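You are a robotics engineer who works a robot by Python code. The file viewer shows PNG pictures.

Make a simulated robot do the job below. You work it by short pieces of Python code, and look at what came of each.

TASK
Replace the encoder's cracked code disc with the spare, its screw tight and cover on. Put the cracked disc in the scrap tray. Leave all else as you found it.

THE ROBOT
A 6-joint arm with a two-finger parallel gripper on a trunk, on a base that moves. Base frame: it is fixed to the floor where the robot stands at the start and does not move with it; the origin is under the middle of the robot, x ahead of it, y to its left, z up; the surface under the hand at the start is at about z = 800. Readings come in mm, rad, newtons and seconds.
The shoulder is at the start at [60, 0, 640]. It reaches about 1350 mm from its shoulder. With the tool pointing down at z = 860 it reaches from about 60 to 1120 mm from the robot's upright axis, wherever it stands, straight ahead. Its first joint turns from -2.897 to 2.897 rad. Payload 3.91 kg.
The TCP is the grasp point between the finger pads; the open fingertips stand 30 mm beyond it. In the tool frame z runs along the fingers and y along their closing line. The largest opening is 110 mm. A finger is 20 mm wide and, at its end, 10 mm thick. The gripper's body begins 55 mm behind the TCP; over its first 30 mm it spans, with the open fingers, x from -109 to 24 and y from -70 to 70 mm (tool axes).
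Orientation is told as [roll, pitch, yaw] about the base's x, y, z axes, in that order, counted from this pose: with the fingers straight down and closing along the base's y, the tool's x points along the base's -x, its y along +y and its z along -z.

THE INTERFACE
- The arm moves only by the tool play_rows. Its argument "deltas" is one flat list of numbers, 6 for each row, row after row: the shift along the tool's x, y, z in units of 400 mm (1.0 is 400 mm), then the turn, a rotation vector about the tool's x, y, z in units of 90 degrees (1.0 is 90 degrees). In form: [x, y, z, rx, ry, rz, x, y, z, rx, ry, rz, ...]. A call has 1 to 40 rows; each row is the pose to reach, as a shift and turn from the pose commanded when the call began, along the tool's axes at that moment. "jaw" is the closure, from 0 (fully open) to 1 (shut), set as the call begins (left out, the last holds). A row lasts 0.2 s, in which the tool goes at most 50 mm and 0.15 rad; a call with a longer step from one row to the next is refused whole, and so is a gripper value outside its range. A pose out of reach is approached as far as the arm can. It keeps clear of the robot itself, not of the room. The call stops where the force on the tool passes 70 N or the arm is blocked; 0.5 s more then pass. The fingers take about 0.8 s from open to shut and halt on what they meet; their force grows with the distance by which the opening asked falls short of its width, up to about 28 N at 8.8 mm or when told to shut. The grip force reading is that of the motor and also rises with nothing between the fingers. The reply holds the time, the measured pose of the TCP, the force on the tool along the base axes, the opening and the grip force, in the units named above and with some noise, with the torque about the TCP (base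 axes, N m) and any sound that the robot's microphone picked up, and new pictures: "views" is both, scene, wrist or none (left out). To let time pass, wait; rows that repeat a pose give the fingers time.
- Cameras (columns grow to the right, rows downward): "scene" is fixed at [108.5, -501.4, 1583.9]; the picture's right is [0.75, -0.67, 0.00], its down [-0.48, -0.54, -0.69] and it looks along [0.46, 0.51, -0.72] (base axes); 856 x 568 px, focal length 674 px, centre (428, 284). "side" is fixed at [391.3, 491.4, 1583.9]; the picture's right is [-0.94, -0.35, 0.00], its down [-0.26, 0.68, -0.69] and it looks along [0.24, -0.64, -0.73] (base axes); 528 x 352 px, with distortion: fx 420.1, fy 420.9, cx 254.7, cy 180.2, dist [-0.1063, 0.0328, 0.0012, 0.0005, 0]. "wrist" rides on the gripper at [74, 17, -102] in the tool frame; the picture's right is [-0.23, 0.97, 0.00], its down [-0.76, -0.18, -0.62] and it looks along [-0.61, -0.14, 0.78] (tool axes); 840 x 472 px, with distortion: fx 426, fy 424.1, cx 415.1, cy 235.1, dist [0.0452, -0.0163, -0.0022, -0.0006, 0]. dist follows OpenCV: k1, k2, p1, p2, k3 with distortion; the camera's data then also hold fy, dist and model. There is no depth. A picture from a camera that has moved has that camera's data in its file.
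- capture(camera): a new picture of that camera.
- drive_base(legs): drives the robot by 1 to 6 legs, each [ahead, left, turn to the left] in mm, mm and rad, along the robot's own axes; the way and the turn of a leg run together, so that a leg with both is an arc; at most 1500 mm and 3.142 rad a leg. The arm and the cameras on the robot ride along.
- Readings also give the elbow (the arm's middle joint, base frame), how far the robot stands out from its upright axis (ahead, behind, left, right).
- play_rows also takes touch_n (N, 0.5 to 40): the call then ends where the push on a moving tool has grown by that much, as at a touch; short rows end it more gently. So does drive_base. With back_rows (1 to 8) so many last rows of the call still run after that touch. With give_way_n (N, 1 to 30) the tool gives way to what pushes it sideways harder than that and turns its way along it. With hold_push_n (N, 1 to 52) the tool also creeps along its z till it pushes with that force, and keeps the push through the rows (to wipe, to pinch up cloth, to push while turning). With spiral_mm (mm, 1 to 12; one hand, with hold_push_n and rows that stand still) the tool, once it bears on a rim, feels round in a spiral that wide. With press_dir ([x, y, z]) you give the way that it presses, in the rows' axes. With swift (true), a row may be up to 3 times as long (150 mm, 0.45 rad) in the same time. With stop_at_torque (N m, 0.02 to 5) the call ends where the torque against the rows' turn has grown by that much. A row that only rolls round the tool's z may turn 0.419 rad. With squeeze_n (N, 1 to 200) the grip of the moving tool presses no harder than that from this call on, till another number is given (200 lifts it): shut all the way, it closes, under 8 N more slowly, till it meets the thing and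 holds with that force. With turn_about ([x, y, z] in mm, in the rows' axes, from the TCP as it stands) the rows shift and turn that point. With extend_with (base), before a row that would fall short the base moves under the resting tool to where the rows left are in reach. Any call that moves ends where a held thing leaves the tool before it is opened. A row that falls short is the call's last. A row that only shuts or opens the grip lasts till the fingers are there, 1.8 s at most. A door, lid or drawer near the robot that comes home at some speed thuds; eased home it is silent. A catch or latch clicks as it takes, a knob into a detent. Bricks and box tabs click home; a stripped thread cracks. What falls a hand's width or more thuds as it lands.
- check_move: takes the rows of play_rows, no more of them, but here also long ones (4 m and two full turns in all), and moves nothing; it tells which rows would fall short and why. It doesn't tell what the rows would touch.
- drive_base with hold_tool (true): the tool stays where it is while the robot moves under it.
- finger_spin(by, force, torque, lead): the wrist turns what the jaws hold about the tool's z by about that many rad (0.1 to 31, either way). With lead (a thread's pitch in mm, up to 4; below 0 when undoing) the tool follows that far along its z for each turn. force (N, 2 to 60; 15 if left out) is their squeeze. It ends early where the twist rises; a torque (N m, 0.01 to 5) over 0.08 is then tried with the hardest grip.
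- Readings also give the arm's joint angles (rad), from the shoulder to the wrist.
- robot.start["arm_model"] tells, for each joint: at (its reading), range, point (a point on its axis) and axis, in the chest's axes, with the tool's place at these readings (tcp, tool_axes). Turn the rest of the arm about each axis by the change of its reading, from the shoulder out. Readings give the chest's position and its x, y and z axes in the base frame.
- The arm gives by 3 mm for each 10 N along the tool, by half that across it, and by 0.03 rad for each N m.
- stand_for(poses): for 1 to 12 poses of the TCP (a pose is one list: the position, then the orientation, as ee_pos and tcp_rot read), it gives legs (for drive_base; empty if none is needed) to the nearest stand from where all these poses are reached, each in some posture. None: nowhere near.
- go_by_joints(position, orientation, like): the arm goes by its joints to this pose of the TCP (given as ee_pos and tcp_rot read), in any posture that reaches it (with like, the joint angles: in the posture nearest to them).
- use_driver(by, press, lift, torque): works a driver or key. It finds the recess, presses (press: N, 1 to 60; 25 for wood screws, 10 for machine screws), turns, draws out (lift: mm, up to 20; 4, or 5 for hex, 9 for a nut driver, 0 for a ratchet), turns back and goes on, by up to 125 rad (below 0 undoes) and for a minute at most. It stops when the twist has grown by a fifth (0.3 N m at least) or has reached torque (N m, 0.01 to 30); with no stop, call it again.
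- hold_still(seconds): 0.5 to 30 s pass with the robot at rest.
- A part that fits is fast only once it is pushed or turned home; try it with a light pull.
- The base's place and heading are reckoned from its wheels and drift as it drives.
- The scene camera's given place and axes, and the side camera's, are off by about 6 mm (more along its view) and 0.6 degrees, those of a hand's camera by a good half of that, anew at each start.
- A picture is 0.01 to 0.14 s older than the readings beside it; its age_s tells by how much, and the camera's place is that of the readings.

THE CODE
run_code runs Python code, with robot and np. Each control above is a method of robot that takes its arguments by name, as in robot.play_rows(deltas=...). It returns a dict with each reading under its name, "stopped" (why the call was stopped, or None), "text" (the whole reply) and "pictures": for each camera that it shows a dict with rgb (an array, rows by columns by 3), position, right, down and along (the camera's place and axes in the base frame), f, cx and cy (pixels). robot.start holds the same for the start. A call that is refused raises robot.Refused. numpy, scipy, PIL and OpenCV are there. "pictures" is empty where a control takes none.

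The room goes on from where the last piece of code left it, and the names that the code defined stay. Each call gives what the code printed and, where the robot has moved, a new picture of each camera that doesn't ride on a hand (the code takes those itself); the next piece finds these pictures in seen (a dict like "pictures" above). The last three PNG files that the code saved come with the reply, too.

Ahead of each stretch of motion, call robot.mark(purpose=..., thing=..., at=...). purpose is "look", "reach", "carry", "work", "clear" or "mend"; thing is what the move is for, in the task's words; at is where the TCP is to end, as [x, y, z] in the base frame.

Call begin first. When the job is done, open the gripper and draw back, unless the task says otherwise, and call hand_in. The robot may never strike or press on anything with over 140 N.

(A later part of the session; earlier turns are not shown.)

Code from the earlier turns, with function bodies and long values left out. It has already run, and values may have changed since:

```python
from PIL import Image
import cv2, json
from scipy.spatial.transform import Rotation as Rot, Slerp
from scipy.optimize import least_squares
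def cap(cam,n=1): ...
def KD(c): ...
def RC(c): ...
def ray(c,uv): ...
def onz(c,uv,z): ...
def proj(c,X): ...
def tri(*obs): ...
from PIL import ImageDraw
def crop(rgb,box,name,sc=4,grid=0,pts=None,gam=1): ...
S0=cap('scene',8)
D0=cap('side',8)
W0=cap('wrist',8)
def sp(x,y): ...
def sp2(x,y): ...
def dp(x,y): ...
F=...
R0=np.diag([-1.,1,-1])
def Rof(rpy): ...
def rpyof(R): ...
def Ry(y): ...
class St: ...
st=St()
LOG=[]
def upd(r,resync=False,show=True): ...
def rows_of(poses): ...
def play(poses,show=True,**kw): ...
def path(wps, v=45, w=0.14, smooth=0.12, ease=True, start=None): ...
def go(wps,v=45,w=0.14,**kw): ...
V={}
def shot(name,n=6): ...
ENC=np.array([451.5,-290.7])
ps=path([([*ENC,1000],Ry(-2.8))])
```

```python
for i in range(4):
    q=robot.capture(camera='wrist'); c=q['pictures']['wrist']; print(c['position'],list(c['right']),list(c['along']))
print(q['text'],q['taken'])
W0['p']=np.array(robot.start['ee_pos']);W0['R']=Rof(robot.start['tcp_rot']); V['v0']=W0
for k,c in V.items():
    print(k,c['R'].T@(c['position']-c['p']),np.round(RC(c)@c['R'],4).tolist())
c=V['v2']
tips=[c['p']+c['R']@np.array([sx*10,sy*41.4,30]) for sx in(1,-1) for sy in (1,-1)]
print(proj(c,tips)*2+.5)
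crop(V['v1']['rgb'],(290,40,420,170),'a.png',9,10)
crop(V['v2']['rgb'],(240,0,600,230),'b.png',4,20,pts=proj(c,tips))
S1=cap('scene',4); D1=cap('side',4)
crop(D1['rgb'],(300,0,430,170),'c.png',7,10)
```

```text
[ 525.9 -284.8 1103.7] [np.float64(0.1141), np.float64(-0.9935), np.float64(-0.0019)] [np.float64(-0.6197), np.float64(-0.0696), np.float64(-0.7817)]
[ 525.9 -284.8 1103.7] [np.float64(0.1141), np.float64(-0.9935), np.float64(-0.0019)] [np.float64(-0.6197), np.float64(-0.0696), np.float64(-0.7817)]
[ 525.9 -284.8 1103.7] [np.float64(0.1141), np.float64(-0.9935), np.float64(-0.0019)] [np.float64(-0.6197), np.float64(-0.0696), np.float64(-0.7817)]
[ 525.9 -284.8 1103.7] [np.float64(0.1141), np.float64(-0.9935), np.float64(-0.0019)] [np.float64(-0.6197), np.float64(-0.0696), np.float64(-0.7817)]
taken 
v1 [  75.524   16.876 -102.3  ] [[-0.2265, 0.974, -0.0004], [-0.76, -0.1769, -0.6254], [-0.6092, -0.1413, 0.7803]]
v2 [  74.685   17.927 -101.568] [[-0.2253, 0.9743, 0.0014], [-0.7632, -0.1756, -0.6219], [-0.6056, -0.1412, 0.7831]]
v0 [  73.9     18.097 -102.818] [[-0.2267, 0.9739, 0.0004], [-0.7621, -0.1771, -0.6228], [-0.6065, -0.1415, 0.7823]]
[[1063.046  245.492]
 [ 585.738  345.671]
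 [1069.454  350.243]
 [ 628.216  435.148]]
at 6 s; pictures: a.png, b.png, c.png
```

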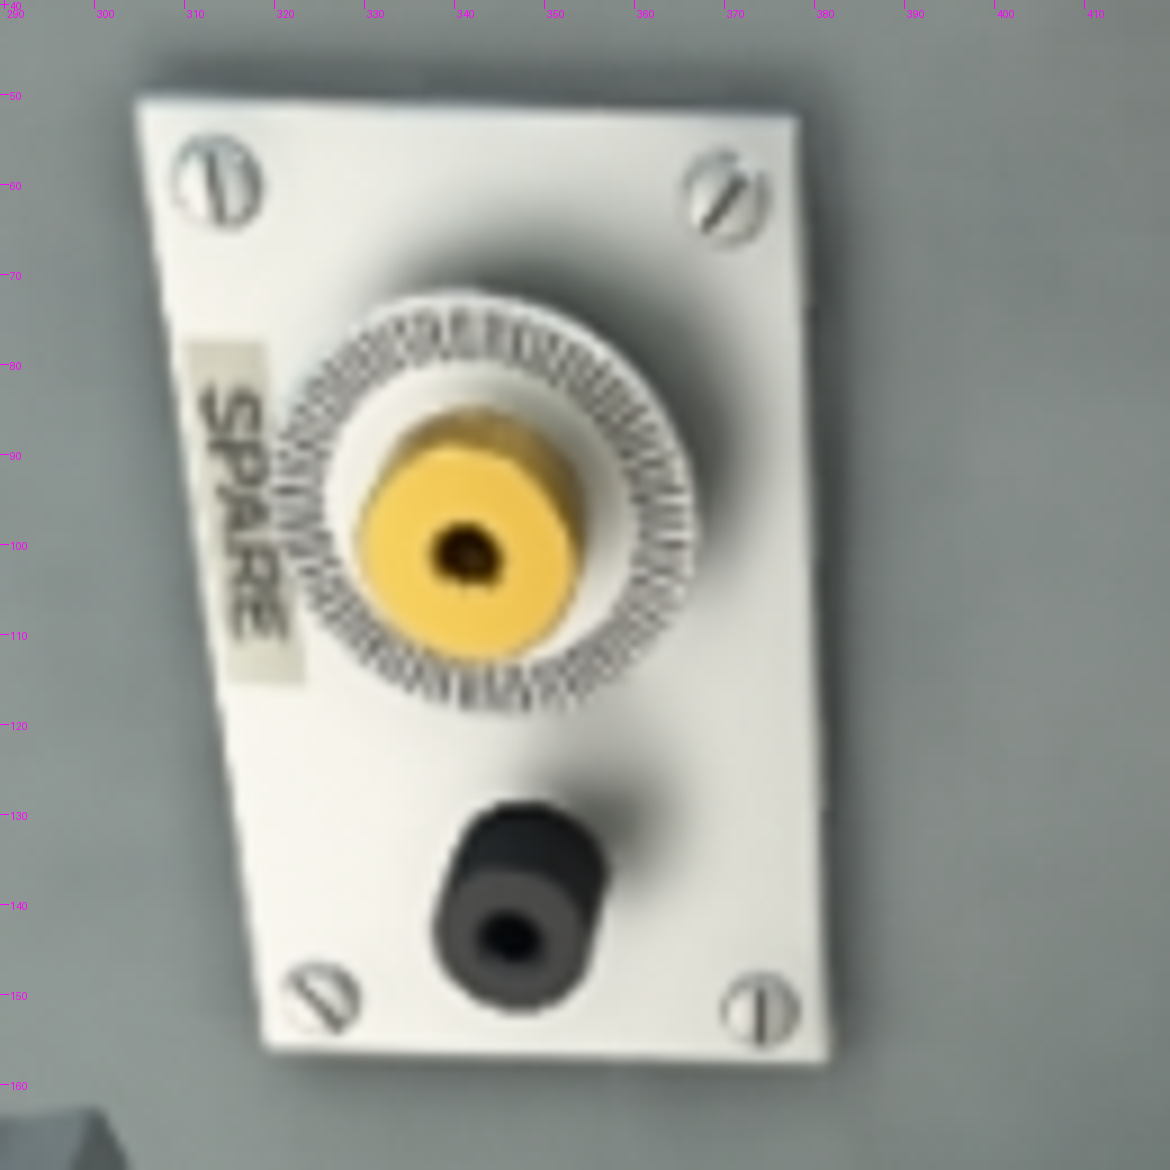

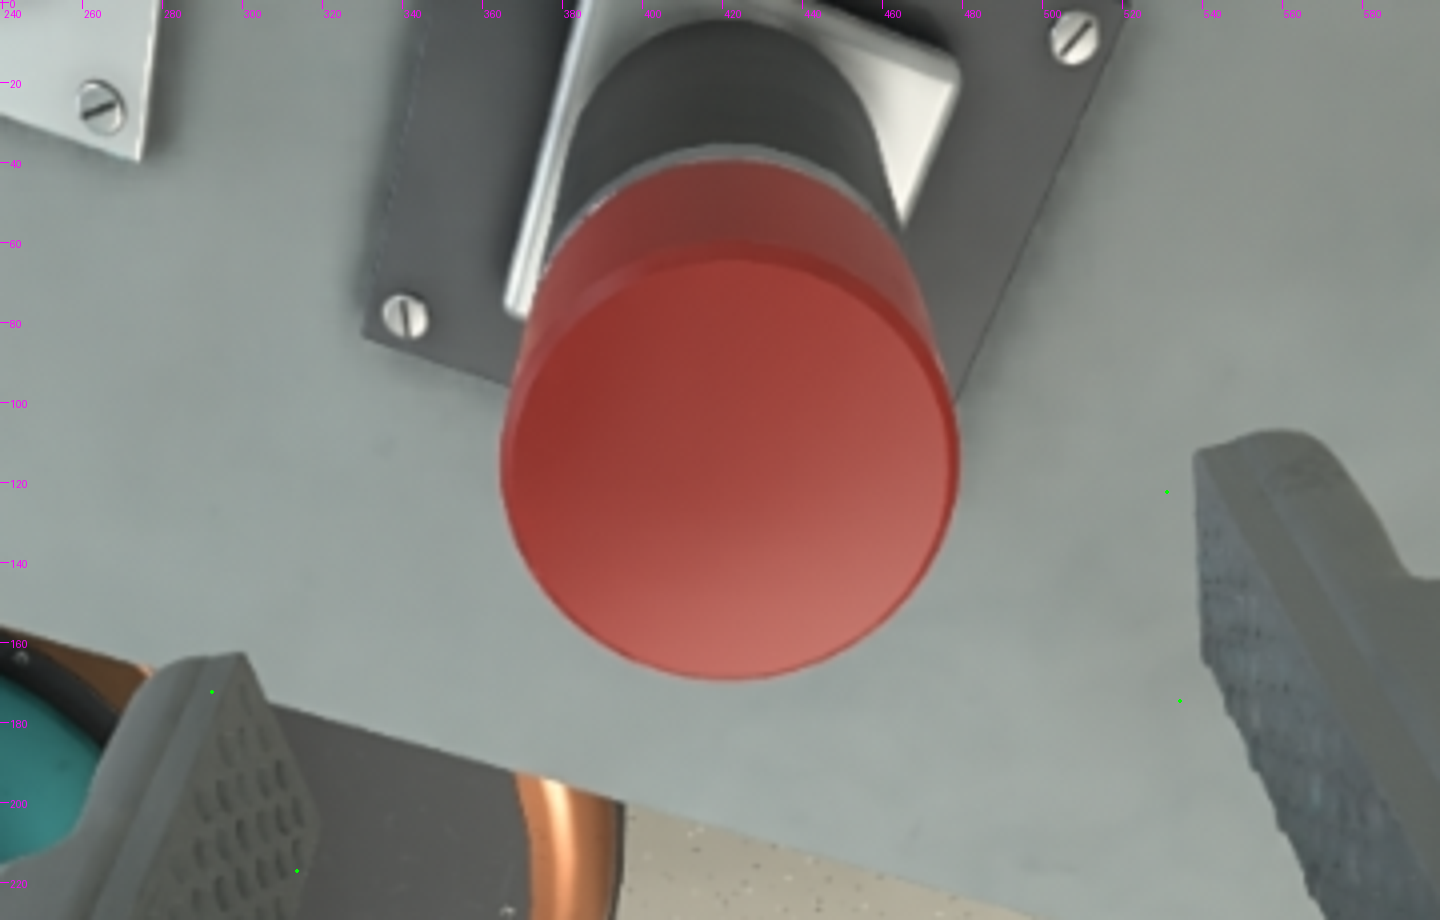

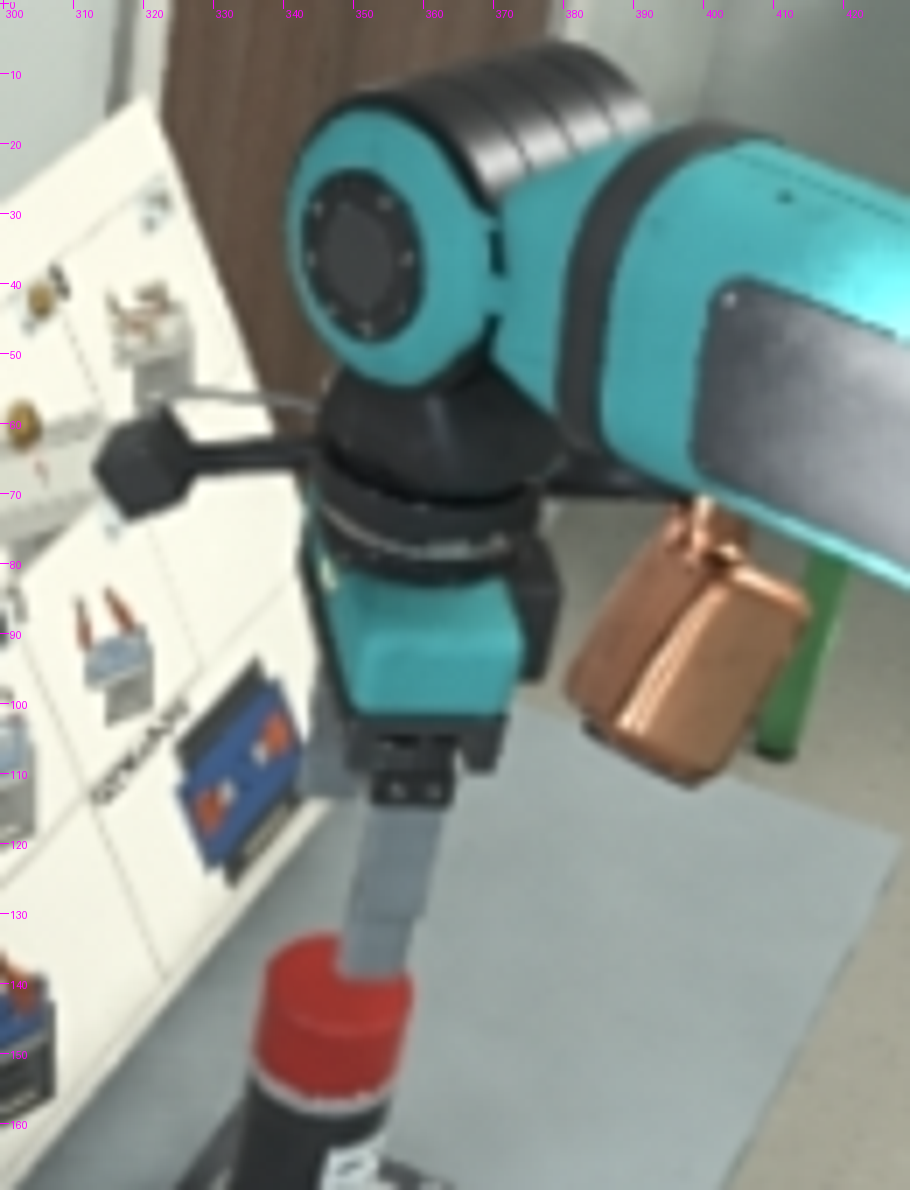

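```python
az=np.deg2rad(13.08); tl=np.arcsin(0.6232)
MN=np.array([[-np.sin(az),np.cos(az),0],[-np.cos(tl)*np.cos(az),-np.cos(tl)*np.sin(az),-np.sin(tl)],[-np.sin(tl)*np.cos(az),-np.sin(tl)*np.sin(az),np.cos(tl)]])
mN=np.array([74.35,17.28,-102.2])
def orth(M):
    u,_,vt=np.linalg.svd(M); return u@vt
def toolpose(c):
    R=orth(RC(c)).T@MN; return np.array(c['position'])-R@mN,R
def corr(c,x):
    d=dict(c); M=orth(RC(c)); d['position']=np.array(c['position'])+M.T@x[:3]; M=Rot.from_rotvec(x[3:6]).as_matrix().T@M
    d['right'],d['down'],d['along']=M; return d
V['S']=S0;V['D']=D0
OBS=[]
for k,(a,b) in F.items():
    if k.startswith(('enc','sp_','hub','post','tip','hole')): OBS+=[('S',k,a,.5),('D',k,b,.5)]
OBS+=[('S','enc_s3',sp(854,974),.5),('D','enc_s4',dp(786,358),.5)]
def q(x,y,box,sc): return (box[0]+x/sc-.5,box[1]+y/sc-.5)
def h(x,y): return (x/2-.5,y/2-.5)
b=(290,40)
for k,xy in dict(sp_s1=(217,181),sp_s2=(727,198),sp_s3=(761,1011),sp_s4=(322,999),hub=(467,554),post=(509,937),spc1=(136,98),spc2=(798,117),spc3=(831,1063),spc4=(264,1050)).items(): OBS.append(('v1',k,q(*xy,b,9),.3))
OBS+=[('v1','enc_s4',h(783,404),.4),('v1','enc_s3',h(784.5,532.5),.4)]
b=(240,0)
for k,xy in dict(sp_s4=(101,107),spc4=(141,161),enc_s1=(406,317),enc_s2=(1075,38)).items(): OBS.append(('v2',k,q(*xy,b,4),.3))
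TOOLOBS=[((10,41.4,30),(538.0,112.5)),((-10,41.4,30),(540.2,164.5)),((10,-41.4,30),(300.3,162.8)),((-10,-41.4,30),(320,207.5))]
TC=dict(V['v2']); TC.update(position=mN,right=MN[0],down=MN[1],along=MN[2])
CAL={}
def BA(verbose=True,ts=1.0):
    names=sorted({o[1] for o in OBS if sum(p[1]==o[1] for p in OBS)>1})
    X0=np.array([tri(*[(V[o[0]],o[2]) for o in OBS if o[1]==n])[0] for n in names])
    use=[o for o in OBS if o[1] in names]; vs={o[0] for o in use}
    def res(x):
        cams={v:corr(V[v],x[6:12] if v[0]=='S' else x[12:18] if v[0]=='D' else x[:6]) for v in vs}
        X=x[18:].reshape(-1,3); r=[]
        for v,n,uv,s in use: r+=list((proj(cams[v],X[names.index(n)])[0]-uv)/s)
        t=corr(TC,x[:6])
        for Xp,uv in TOOLOBS: r+=list((proj(t,Xp)[0]-uv)/ts)
        r+=list(x[:18]/np.array([3,3,4,.006,.006,.006]+[6,6,9,.01,.01,.01]*2))
        return np.array(r)
    s=least_squares(res,np.r_[np.zeros(18),X0.ravel()],x_scale='jac',loss='soft_l1',f_scale=2)
    cov=np.linalg.inv(s.jac.T@s.jac); sd=np.sqrt(np.diag(cov))
    CAL.update(w=s.x[:6],S=s.x[6:12],D=s.x[12:18],X=dict(zip(names,s.x[18:].reshape(-1,3))))
    if verbose:
        print('cost',s.cost,len(s.fun)-len(s.x)); print('w',s.x[:3],s.x[3:6]*1e3,sd[:3],sd[3:6]*1e3); print('S',s.x[6:12],'D',s.x[12:18])
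        for i,n in enumerate(names): print(n,CAL['X'][n].round(2),sd[18+3*i:21+3*i].round(2))
        for i,o in enumerate(use):
            if np.abs(s.fun[2*i:2*i+2]).max()>2.5: print('big',o[:2],s.fun[2*i:2*i+2]*o[3])
        print('tool',s.fun[2*len(use):2*len(use)+2*len(TOOLOBS)]*ts)
def C(v): return corr(V[v],CAL[v[0]] if v[0] in 'SD' else CAL['w'])
BA()
def circ(cen,r,n=90,R=np.eye(3)):
    a=np.linspace(0,2*np.pi,n,endpoint=False); return np.array(cen)+(np.c_[r*np.cos(a),r*np.sin(a),0*a])@R.T
def redcontour(c,seed):
    a=c['rgb'].astype(float); m=((a[...,0]-a[...,1])); m=cv2.resize(m,None,fx=4,fy=4,interpolation=cv2.INTER_CUBIC)
    n,l=cv2.connectedComponents((m>32).astype(np.uint8)); mm=(l==l[int(seed[1]*4),int(seed[0]*4)]).astype(np.uint8)
    k=max(cv2.findContours(mm,cv2.RETR_EXTERNAL,cv2.CHAIN_APPROX_NONE)[0],key=len)[:,0,:]
    return ((k+.5)/4-.5)[::max(1,len(k)//70)]
def hulld(uv,pts):
    H=cv2.convexHull(uv.astype(np.float32),returnPoints=False)[:,0]; A=uv[H];B=np.roll(A,-1,0); e=B-A; n=np.c_[e[:,1],-e[:,0]]; n/=np.linalg.norm(n,axis=1)[:,None]
    if ((A-A.mean(0))*n).sum()<0:n=-n
    return ((pts[:,None]-A[None])*n[None]).sum(2).max(1)
cs={'v2':redcontour(V['v2'],(420,115)),'S':redcontour(S0,(535,440)),'D':redcontour(D0,(348,141))}
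def rs(x):
    X=np.r_[circ([x[0],x[1],x[2]],x[3]-1),circ([x[0],x[1],x[2]-1],x[3]),circ([x[0],x[1],x[2]-x[4]],x[3])]
    return np.concatenate([hulld(proj(C(v),X),k) for v,k in cs.items()])
s=least_squares(rs,[451,-290,925,25,35],loss='soft_l1',f_scale=.5); print(s.x,np.std(s.fun))
X=CAL['X']; print((X['enc_s1']+X['enc_s3'])/2,(X['enc_s2']+X['enc_s4'])/2); p,R=toolpose(V['v2']); print(p,rpyof(R))
```

```text
cost 278.3191569364238 39
w [-1.22  -0.192 -1.097] [-18.515  -3.639  -1.265] [0.584 1.163 0.662] [7.458 3.073 3.367]
S [-6.429  0.94  -7.8   -0.008  0.002 -0.007] D [ 5.748 -3.593  0.214 -0.003 -0.001  0.   ]
enc_s1 [ 417.03 -243.58  811.3 ] [0.52 0.41 3.06]
enc_s2 [ 461.17 -356.78  758.74] [1.26 1.21 3.84]
enc_s3 [ 472.18 -347.17  813.2 ] [1.03 1.15 3.72]
enc_s4 [ 490.29 -263.14  807.06] [1.15 3.09 5.42]
hole [540.59 -41.17 832.91] [1.29 1.54 3.16]
hub [ 477.56 -144.91  827.12] [0.52 0.81 2.71]
post [ 468.69 -184.57  822.33] [0.54 0.75 2.82]
sp_s1 [ 460.8  -115.31  807.25] [0.53 0.96 2.89]
sp_s2 [ 505.27 -125.21  806.66] [0.64 0.99 2.99]
sp_s3 [ 487.85 -204.36  807.97] [0.66 0.81 3.04]
sp_s4 [ 442.96 -195.03  807.36] [0.43 0.66 2.84]
spc4 [ 435.04 -200.09  806.21] [0.4  0.62 2.91]
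tip [650.41 110.91 807.14] [2.23 2.43 4.33]
big ('S', 'enc_s2') [44.037 -0.099]
big ('D', 'enc_s2') [-23.617   1.401]
tool [-0.146 -0.25   0.18   0.324 -0.536  0.022  0.637 -0.045]
[ 445.646 -294.793  926.968   25.331   31.209] 0.428395635703031
[ 444.606 -295.374  812.25 ] [ 475.732 -309.958  782.899]
[ 449.99  -293.312 1001.54 ] [-0.002 -0.    -2.799]
at 6 s; pictures: none, as the robot has not moved
```

```python
OBS=[(o[0],'enc_s3',o[2],o[3]) if o[:2]==('v2','enc_s2') else o for o in OBS]
BA()
s=least_squares(rs,[451,-290,925,25,35],loss='soft_l1',f_scale=.5); print(s.x,np.std(s.fun))
X=CAL['X']; print((X['enc_s1']+X['enc_s3'])/2,(X['enc_s2']+X['enc_s4'])/2)
```

```text
cost 5.158822143512466 39
w [-1.888  1.909 -0.827] [-4.899  0.573 -2.44 ] [0.46  0.674 0.638] [4.176 2.152 3.375]
S [-1.311  3.209 -6.38  -0.007 -0.003  0.001] D [ 0.379  1.139 -4.525 -0.001  0.003  0.001]
enc_s1 [ 417.35 -243.08  806.17] [0.42 0.39 2.31]
enc_s2 [ 398.73 -330.97  806.75] [1.01 0.93 3.16]
enc_s3 [ 472.84 -346.69  806.99] [0.53 0.9  2.67]
enc_s4 [ 491.22 -262.73  801.36] [0.92 2.82 4.69]
hole [542.03 -39.51 827.99] [1.25 1.28 2.31]
hub [ 477.88 -143.71  822.79] [0.46 0.62 1.88]
post [ 469.12 -183.57  817.7 ] [0.44 0.6  1.97]
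sp_s1 [ 460.97 -113.61  803.07] [0.52 0.66 1.99]
sp_s2 [ 505.8  -123.65  801.88] [0.55 0.72 2.07]
sp_s3 [ 488.51 -203.4   802.84] [0.5  0.66 2.14]
sp_s4 [ 443.57 -193.79  802.66] [0.32 0.45 1.83]
spc4 [ 435.61 -198.96  801.42] [0.32 0.43 1.84]
tip [653.06 113.53 801.76] [2.21 2.07 3.52]
tool [-0.12  -0.346  0.152  0.493 -0.456 -0.265  0.436  0.14 ]
[ 445.227 -294.996  923.864   25.743   31.65 ] 0.35811655612706367
[ 445.095 -294.887  806.583] [ 444.976 -296.85   804.054]
at 6 s; pictures: none, as the robot has not moved
```

```python
ENC=np.array([445.2,-295.0])
def now():
    return toolpose(robot.capture(camera='wrist')['pictures']['wrist'])
def sync(show=True):
    p,R=now()
    if show: print('pose',p.round(2),rpyof(R).round(4).tolist(),' off cmd',(p-st.cp).round(2),(Rot.from_matrix(R@st.cR.T).as_rotvec()*1e3).round(1))
    st.cp,st.cR=p,R
def where():
    p,R=now(); print('pose',p.round(2),rpyof(R).round(4).tolist(),' off cmd',(p-st.cp).round(2),(Rot.from_matrix(R@st.cR.T).as_rotvec()*1e3).round(1)); return p,R
def still(n=1,**kw): return play([(st.cp,st.cR)]*n,**kw)
sync()
robot.mark(purpose='reach',thing="encoder's cover",at=[*ENC,931.5])
go([([*ENC,931.5],Ry(-2.8))],v=25); where(); shot('v3')
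still(1,jaw=1.0); where(); shot('v4')
```

```text
pose [ 449.99 -293.31 1001.54] [-0.002, -0.0001, -2.799]  off cmd [-1.51 -2.61  1.54] [1.9 0.7 1. ]
time: 7.5 | ee_pos: [447.5, -293.2, 932.1] | tcp_rot: [-0.001, -0.003, -2.798] | wrist_force: [0.6, 0.3, -0.1] | moment: [0.01, 0.0, -0.05] | gripper_width: 82.8 | finger_force: 0.0 | joint angles: [0.651, -0.175, 0.0, 2.0, 0.0, 1.316, 2.147] | joints allow a turn about the tool's z of: [0.873, -5.061] | robot x, y, heading: [-4.4, -3.1, -0.001]
pose [ 445.82 -293.25  931.43] [-0.0011, -0.0002, -2.7984]  off cmd [ 0.62  1.75 -0.07] [0.9 0.5 1.5]
time: 8.6 | ee_pos: [447.9, -293.1, 931.7] | tcp_rot: [-0.001, -0.003, -2.798] | wrist_force: [-1.2, 0.9, 0.5] | mean force: [-0.35, 0.34, 0.65] | moment: [-0.02, 0.0, 0.02] | gripper_width: 51.1 | finger_force: 27.5 | joint angles: [0.649, -0.175, 0.0, 2.0, 0.0, 1.316, 2.149] | joints allow a turn about the tool's z of: [0.873, -5.061] | robot x, y, heading: [-4.4, -3.1, -0.001]
pose [ 446.18 -293.18  930.96] [-0.0011, -0.0006, -2.7981]  off cmd [ 0.98  1.82 -0.54] [0.8 0.9 1.9]
at 9 s; pictures: scene, side, v3.png, v4.png
```

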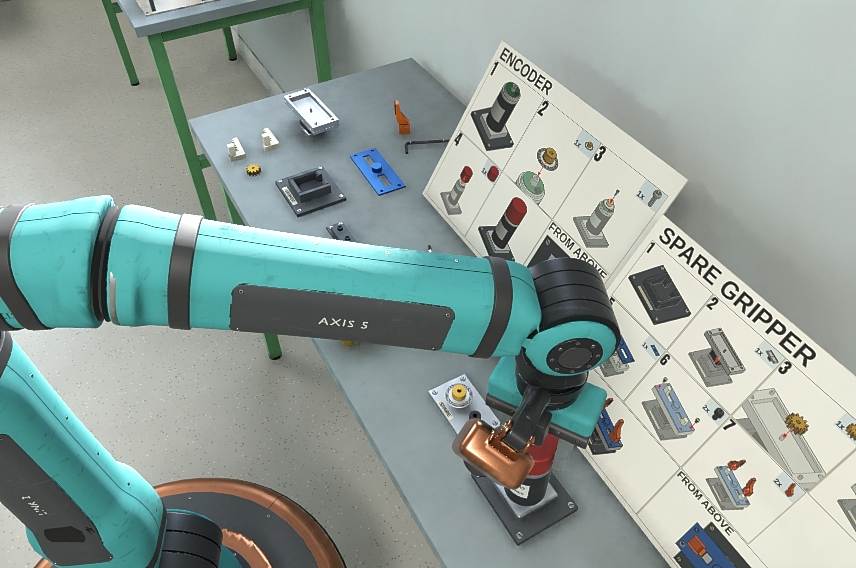

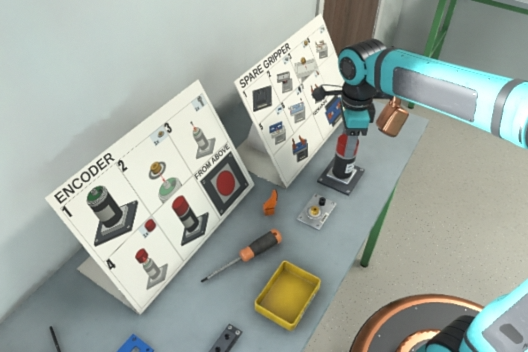

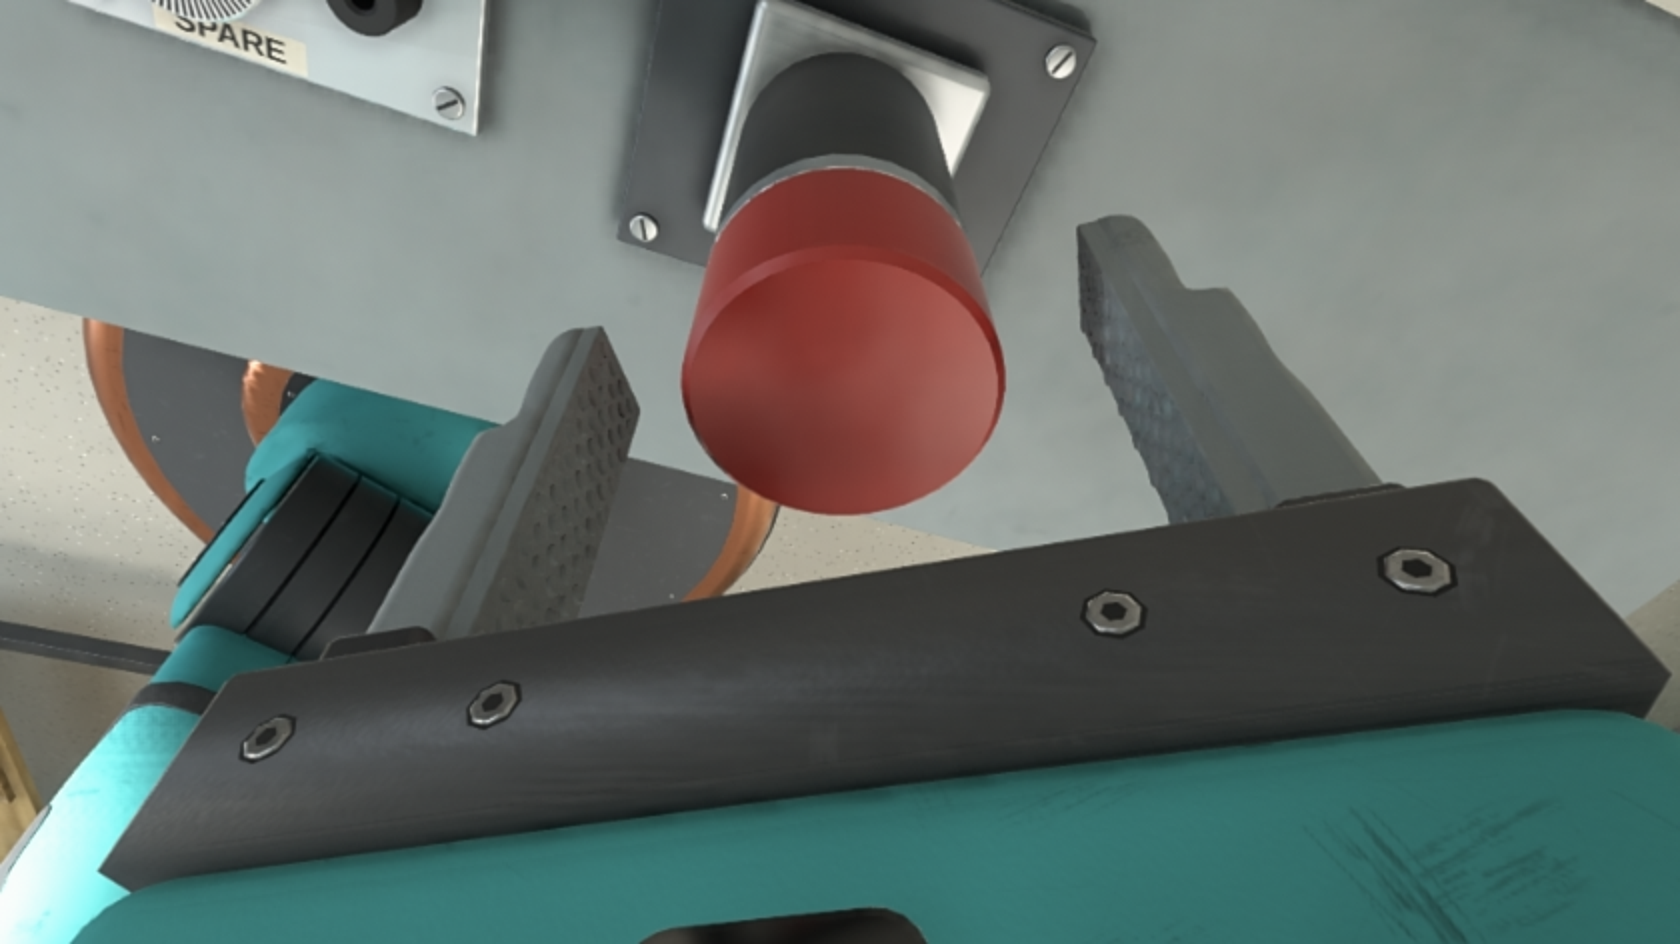

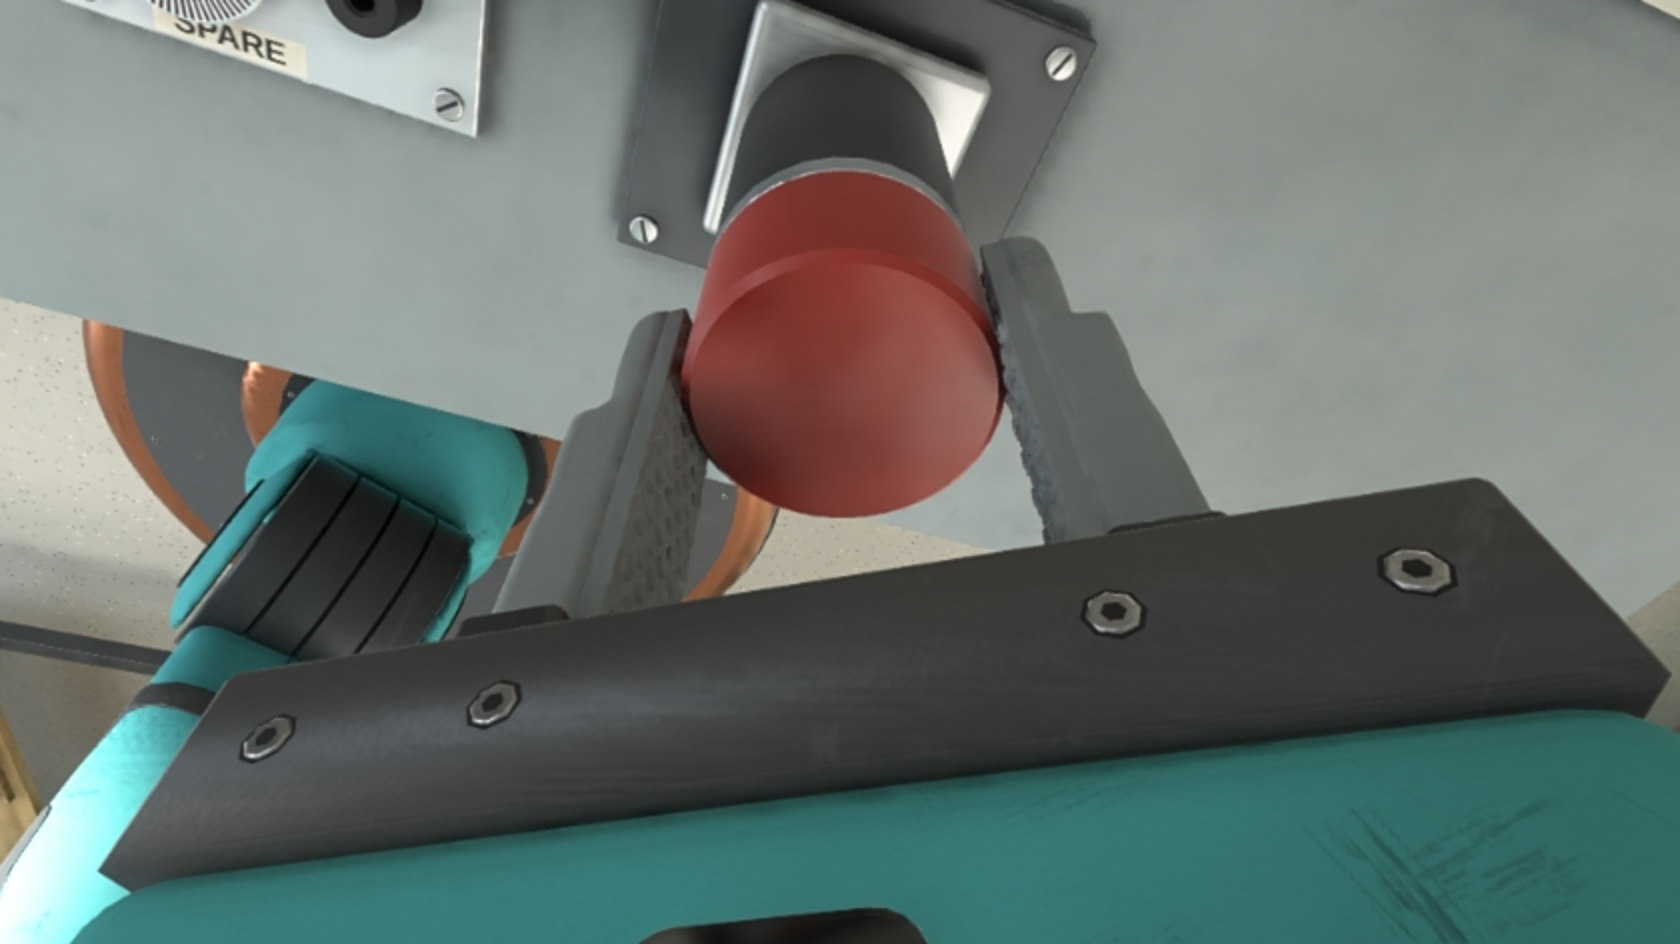

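```python
def fitcover(v,seed,x0=(445,-295,924),r=25.6,H=31.6):
    k=redcontour(V[v],seed)
    def rs(x):
        X=np.r_[circ([x[0],x[1],x[2]],r-1),circ([x[0],x[1],x[2]-1],r),circ([x[0],x[1],x[2]-H],r)]
        return hulld(proj(C(v),X),k)
    s=least_squares(rs,x0,loss='soft_l1',f_scale=.5); return s.x,np.std(s.fun)
for v,sd in (('v2',(420,115)),('v3',(420,190)),('v4',(420,190))): print(v,*fitcover(v,sd))
for k,xy in dict(sp_s4=(448.5,103),spc4=(475,135),enc_s1=(643.5,228),enc_s3=(1060.5,61.5)).items():
    print(k,proj(C('v3'),CAL['X'][k])-h(*xy)); OBS.append(('v3',k,h(*xy),.4))
t=corr(TC,CAL['w'])
print(proj(t,[(10,25.55,30),(10,-25.55,30)])*2+1)
BA()
for v,sd in (('v2',(420,115)),('v3',(420,190)),('v4',(420,190))): print(v,*fitcover(v,sd))
```

```text
v2 [ 445.586 -294.836  924.834] 0.194157738413447
v3 [ 444.969 -293.33   922.996] 15.072216381844326
v4 [ 444.791 -293.178  922.637] 14.962189076740158
sp_s4 [[2.798 0.374]]
spc4 [[3.052 0.825]]
enc_s1 [[2.549 0.965]]
enc_s3 [[3.974 0.799]]
[[979.077 246.498]
 [686.182 308.453]]
cost 27.334063703095467 47
w [-0.697  2.864  0.2  ] [  0.932  -2.986 -18.761] [0.388 0.383 0.721] [1.479 1.476 3.   ]
S [-0.231  3.308 -3.436 -0.006 -0.006 -0.004] D [ 2.777  0.435  0.212 -0.002  0.002 -0.004]
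enc_s1 [ 417.62 -241.49  807.68] [0.43 0.32 1.31]
enc_s2 [ 399.26 -328.96  808.89] [1.02 0.83 2.21]
enc_s3 [ 473.81 -343.7   807.69] [0.47 0.62 1.34]
enc_s4 [ 490.98 -260.08  803.23] [0.88 2.71 4.09]
hole [539.91 -38.24 830.59] [1.16 1.13 2.14]
hub [ 476.76 -142.42  825.38] [0.41 0.51 1.39]
post [ 468.41 -182.01  820.07] [0.39 0.53 1.3 ]
sp_s1 [ 459.45 -112.61  806.16] [0.48 0.46 1.51]
sp_s2 [ 504.08 -122.03  804.71] [0.44 0.54 1.58]
sp_s3 [ 487.73 -201.34  805.08] [0.4  0.59 1.33]
sp_s4 [ 443.09 -192.33  805.3 ] [0.24 0.3  1.02]
spc4 [ 435.43 -197.52  804.24] [0.26 0.29 1.05]
tip [649.09 114.36 805.1 ] [2.07 1.91 3.49]
big ('v3', 'enc_s3') [1.698 0.078]
tool [ 0.575  0.366  0.304  1.828 -1.678 -2.759 -1.196 -1.596]
v2 [ 445.391 -294.349  924.26 ] 0.30541266559689795
v3 [ 444.485 -293.696  922.443] 15.1029314986012
v4 [ 444.276 -293.538  921.983] 15.004252602028464
at 9 s; pictures: none, as the robot has not moved
```

```python
def roll_path(dyaw,dz=0,w=0.3,first=None):
    n=int(np.ceil(abs(dyaw)/w))+1; wt=np.ones(n); 
    if n>2: wt[0]=wt[-1]=.5
    t=np.cumsum(wt)/wt.sum()
    return [(st.cp-st.cR[:,2]*dz*s,st.cR@Rot.from_rotvec([0,0,-dyaw*s]).as_matrix()) for s in t]
robot.mark(purpose='work',thing="encoder's cover",at=[*ENC,933])
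try:
    play(roll_path(2.3,0.7,0.28))
except robot.Refused as e:
    print('refused',e); play(roll_path(2.3,0,0.28))
where(); shot('v5')
```

```text
time: 11.1 | ee_pos: [446.9, -293.4, 932.5] | tcp_rot: [-0.002, -0.005, -0.515] | wrist_force: [-0.9, -0.1, 1.0] | moment: [0.05, 0.01, -0.38] | gripper_width: 51.1 | finger_force: 27.3 | joint angles: [0.651, -0.178, 0.0, 2.004, 0.0, 1.311, -0.136] | joints allow a turn about the tool's z of: [3.142, -2.793] | robot x, y, heading: [-4.4, -3.1, -0.001]
pose [ 445.63 -293.42  931.41] [-0.0009, -0.0026, -0.516]  off cmd [ 0.43  1.58 -0.79] [ -2.1  -1.8 -16. ]
at 11 s; pictures: scene, side, v5.png
```

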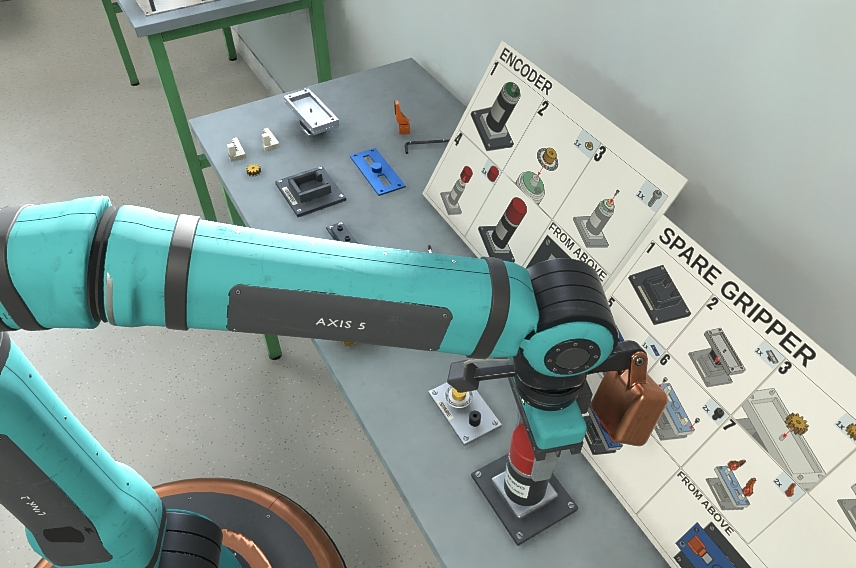

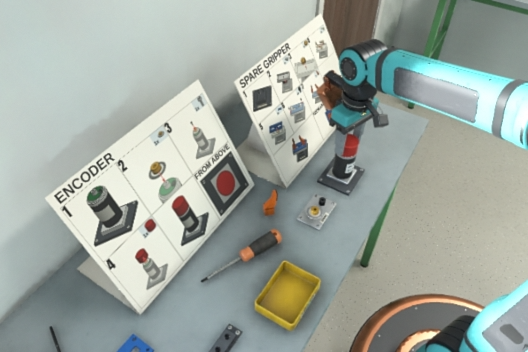

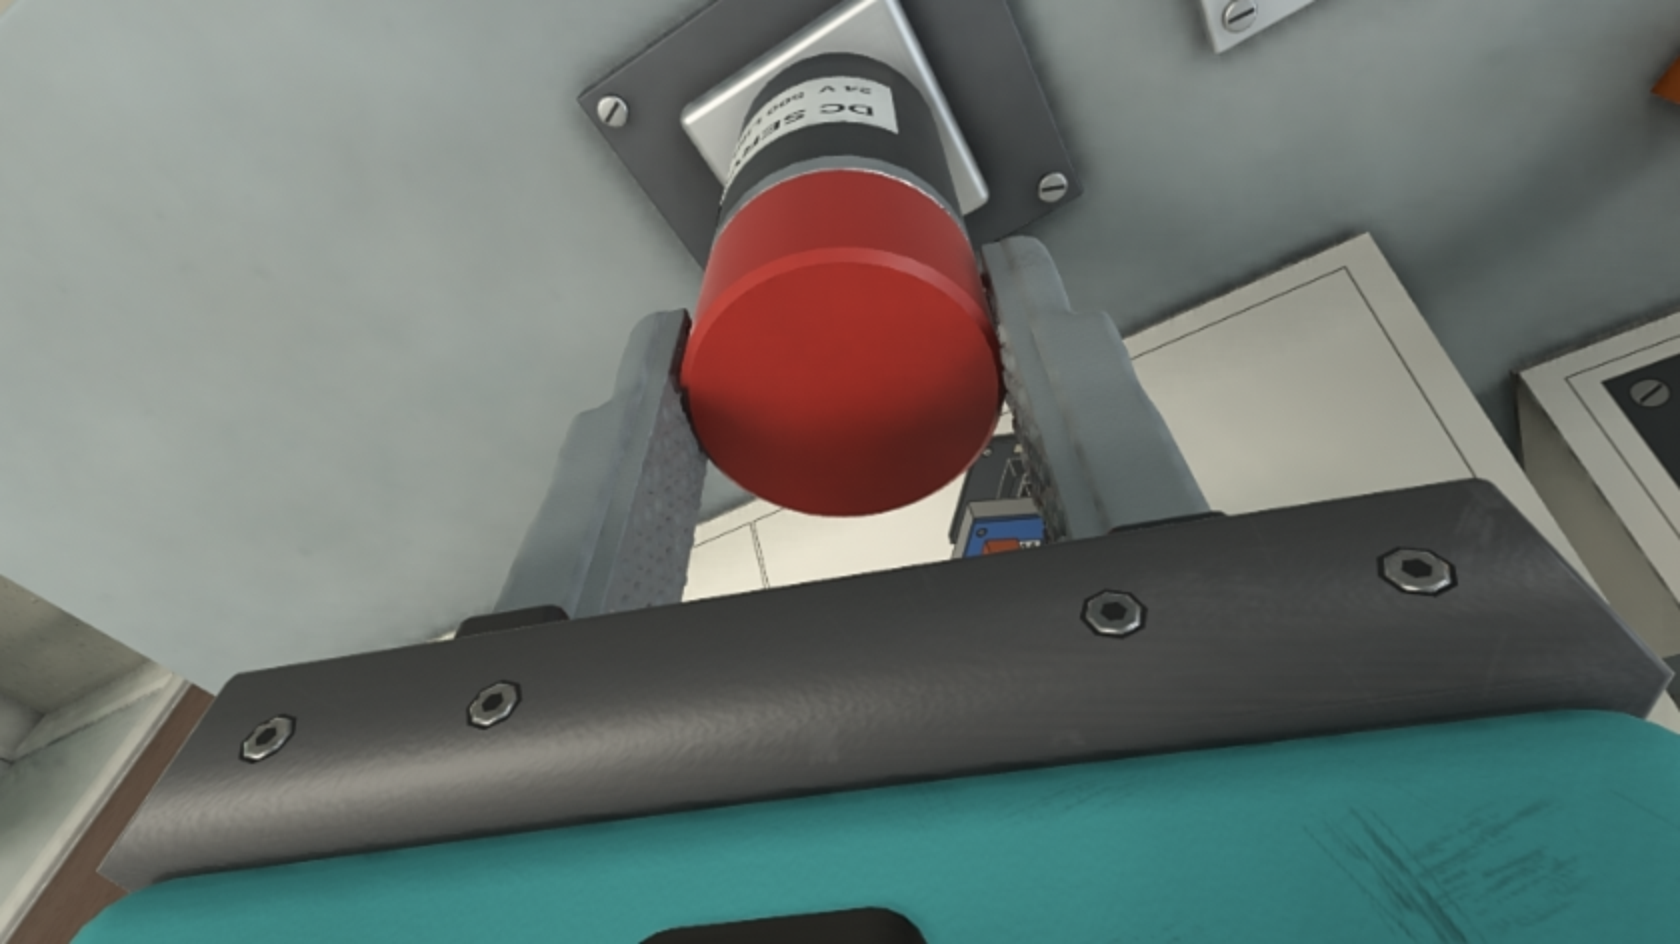

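```python
def stack(names,out,horizontal=True):
    ims=[Image.open(n) for n in names]
    if horizontal:
        o=Image.new('RGB',(sum(i.width for i in ims),max(i.height for i in ims)));x=0
        for i in ims:o.paste(i,(x,0));x+=i.width
    else:
        o=Image.new('RGB',(max(i.width for i in ims),sum(i.height for i in ims)));x=0
        for i in ims:o.paste(i,(0,x));x+=i.height
    o.save(out)
def multi(items,out,horizontal=True,**kw):
    ns=[]
    for i,(rgb,box,sc) in enumerate(items):
        crop(rgb,box,f't{i}.bmp',sc,**kw); ns.append(f't{i}.bmp')
    stack(ns,out,horizontal)
S2=cap('scene',6); D2=cap('side',6)
multi([(V['v4']['rgb'],(345,60,495,130),9),(V['v5']['rgb'],(345,60,495,130),9)],'a.png',False,grid=10)
multi([(S0['rgb'],(495,430,565,510),9),(S2['rgb'],(495,430,565,510),9)],'b.png',grid=10)
multi([(W0['rgb'][::-1,::-1],(505,255,585,305),9),(W0['rgb'][::-1,::-1],(700,195,770,255),9)],'c.png')
for v in('v4','v5'): print(V[v]['rgb'][72:90,418:424].mean(1)[:,1].round())
```

```text
[ 51.  52.  52.  52.  51.  51.  69. 110. 110. 109. 108. 110. 125. 100.
  60.  53.  53.  53.]
[ 60.  59.  59.  58.  58.  72. 119. 121. 119. 118. 116. 120. 123.  74.
  55.  54.  54.  54.]
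at 11 s; pictures: a.png, b.png, c.png
```

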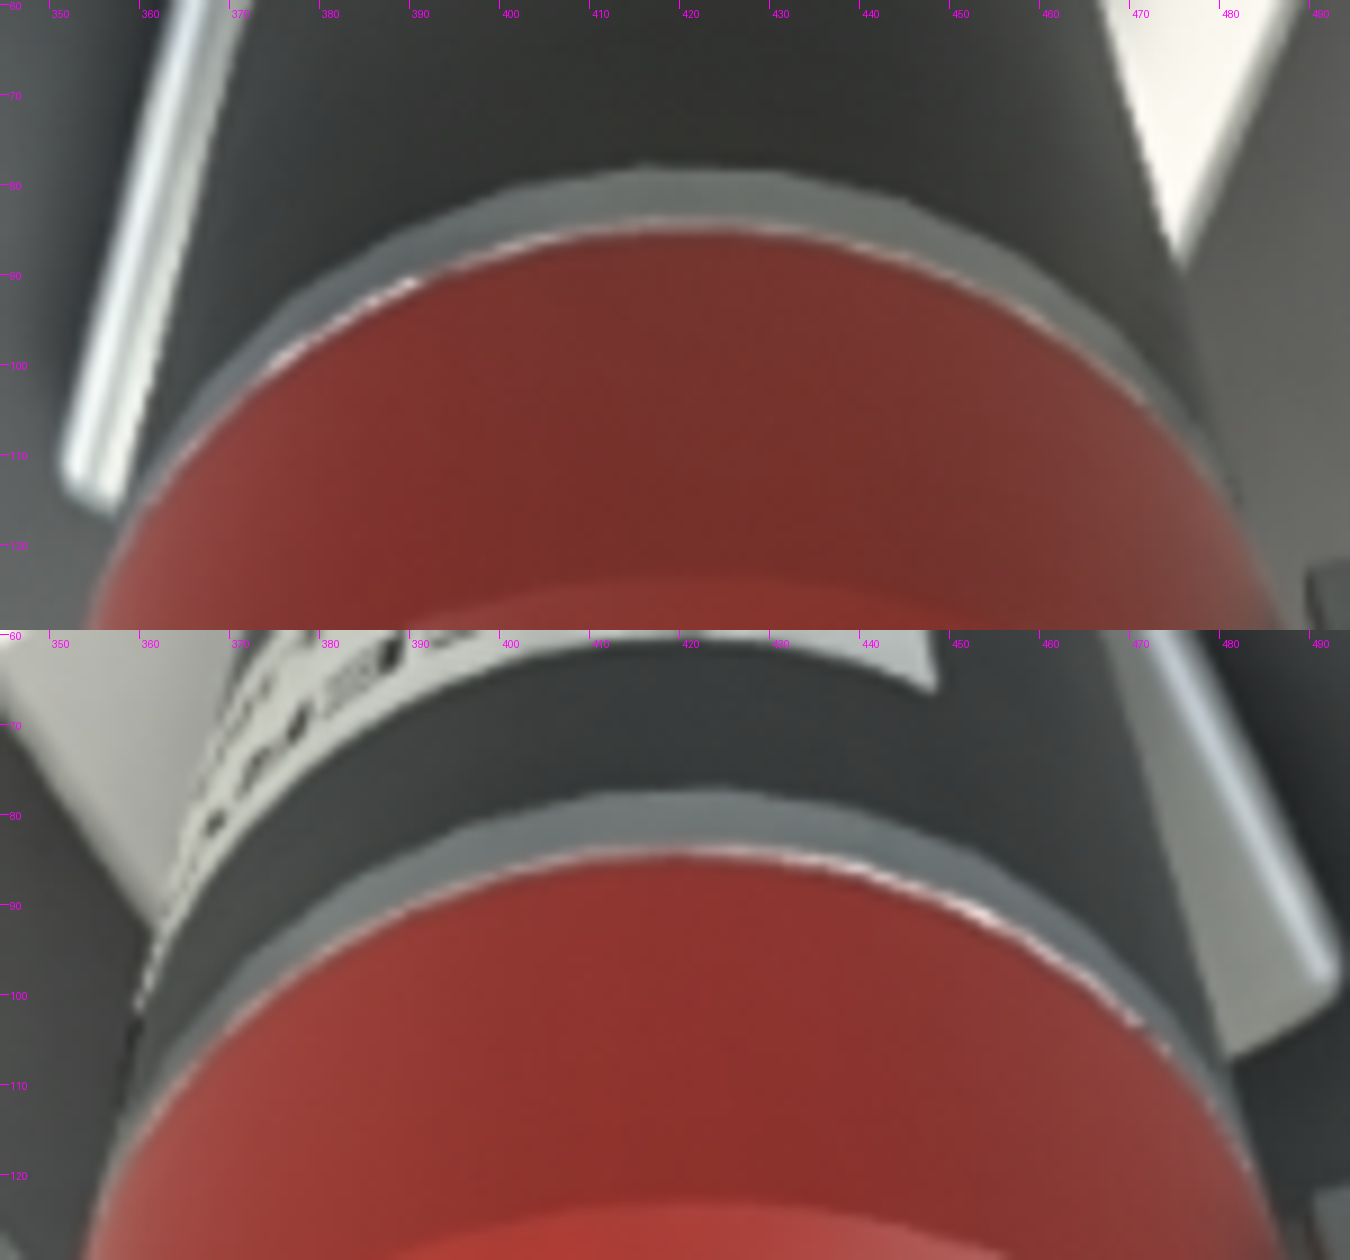

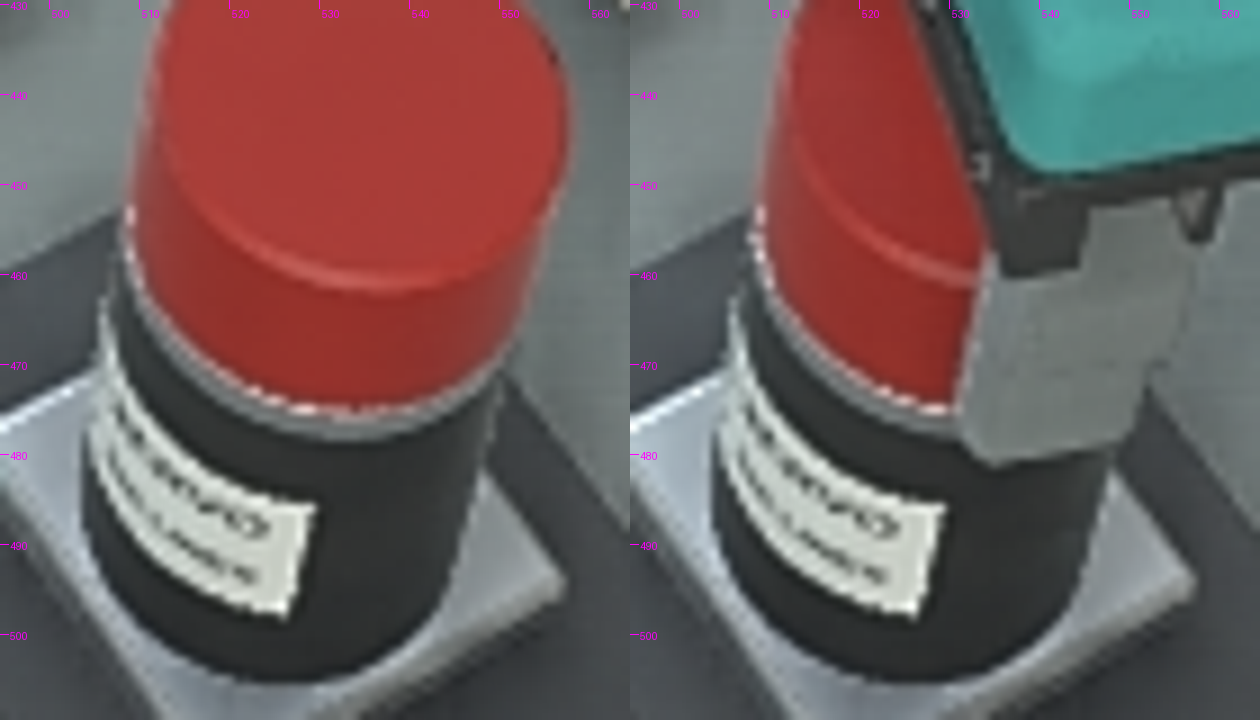

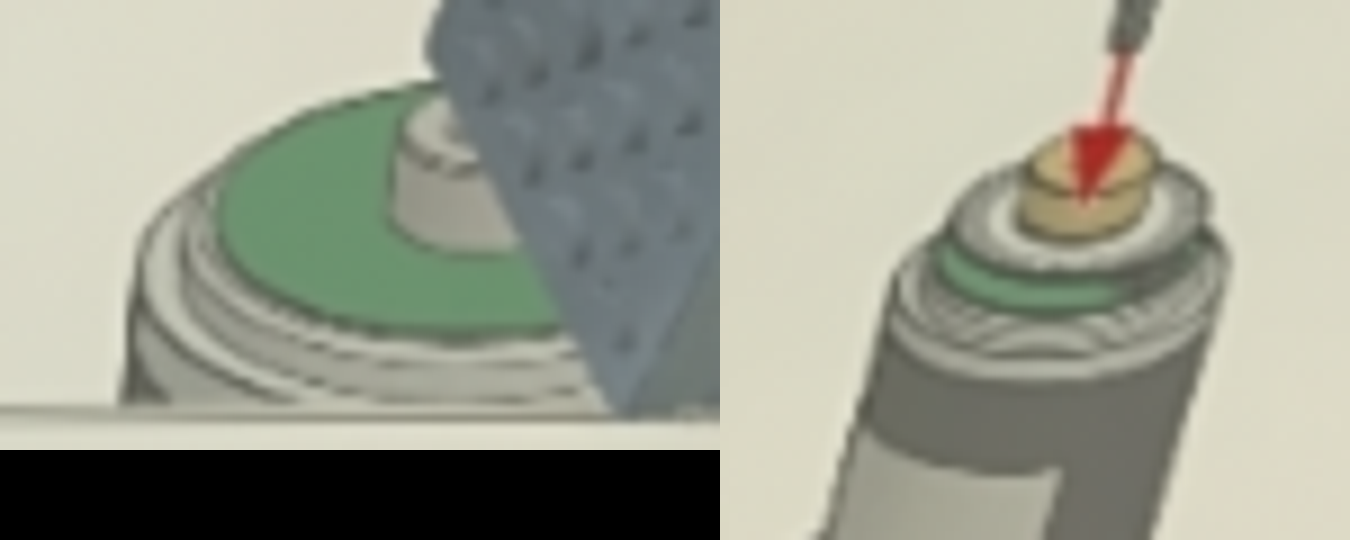

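```python
COVER_ON=(st.cp.copy(),st.cR.copy())
robot.mark(purpose='work',thing="encoder's cover",at=[*ENC,985])
dz=[2,5,8,11,14,18,22,27,32,37,42,47,52]
play([(st.cp+[0,0,d],st.cR) for d in dz],touch_n=35)
where(); shot('v6')
S3=cap('scene',6); D3=cap('side',6)
multi([(S3['rgb'],(495,400,575,510),9),(D3['rgb'],(320,110,380,190),10)],'b.png',grid=10)
```

```text
time: 14.1 | ee_pos: [447.5, -293.2, 983.4] | tcp_rot: [-0.002, -0.005, -0.503] | wrist_force: [1.0, -0.5, -0.5] | moment: [-0.01, -0.03, -0.03] | gripper_width: 50.8 | finger_force: 27.5 | joint angles: [0.649, -0.188, 0.0, 1.918, 0.0, 1.407, -0.148] | joints allow a turn about the tool's z of: [3.142, -2.793] | robot x, y, heading: [-4.4, -3.1, -0.001] | heard: pop
pose [ 447.   -292.95  984.1 ] [-0.0002, -0.004, -0.5022]  off cmd [ 1.8   2.05 -0.1 ] [-2.1 -3.4 -2.2]
at 14 s; pictures: scene, side, v6.png, b.png
```

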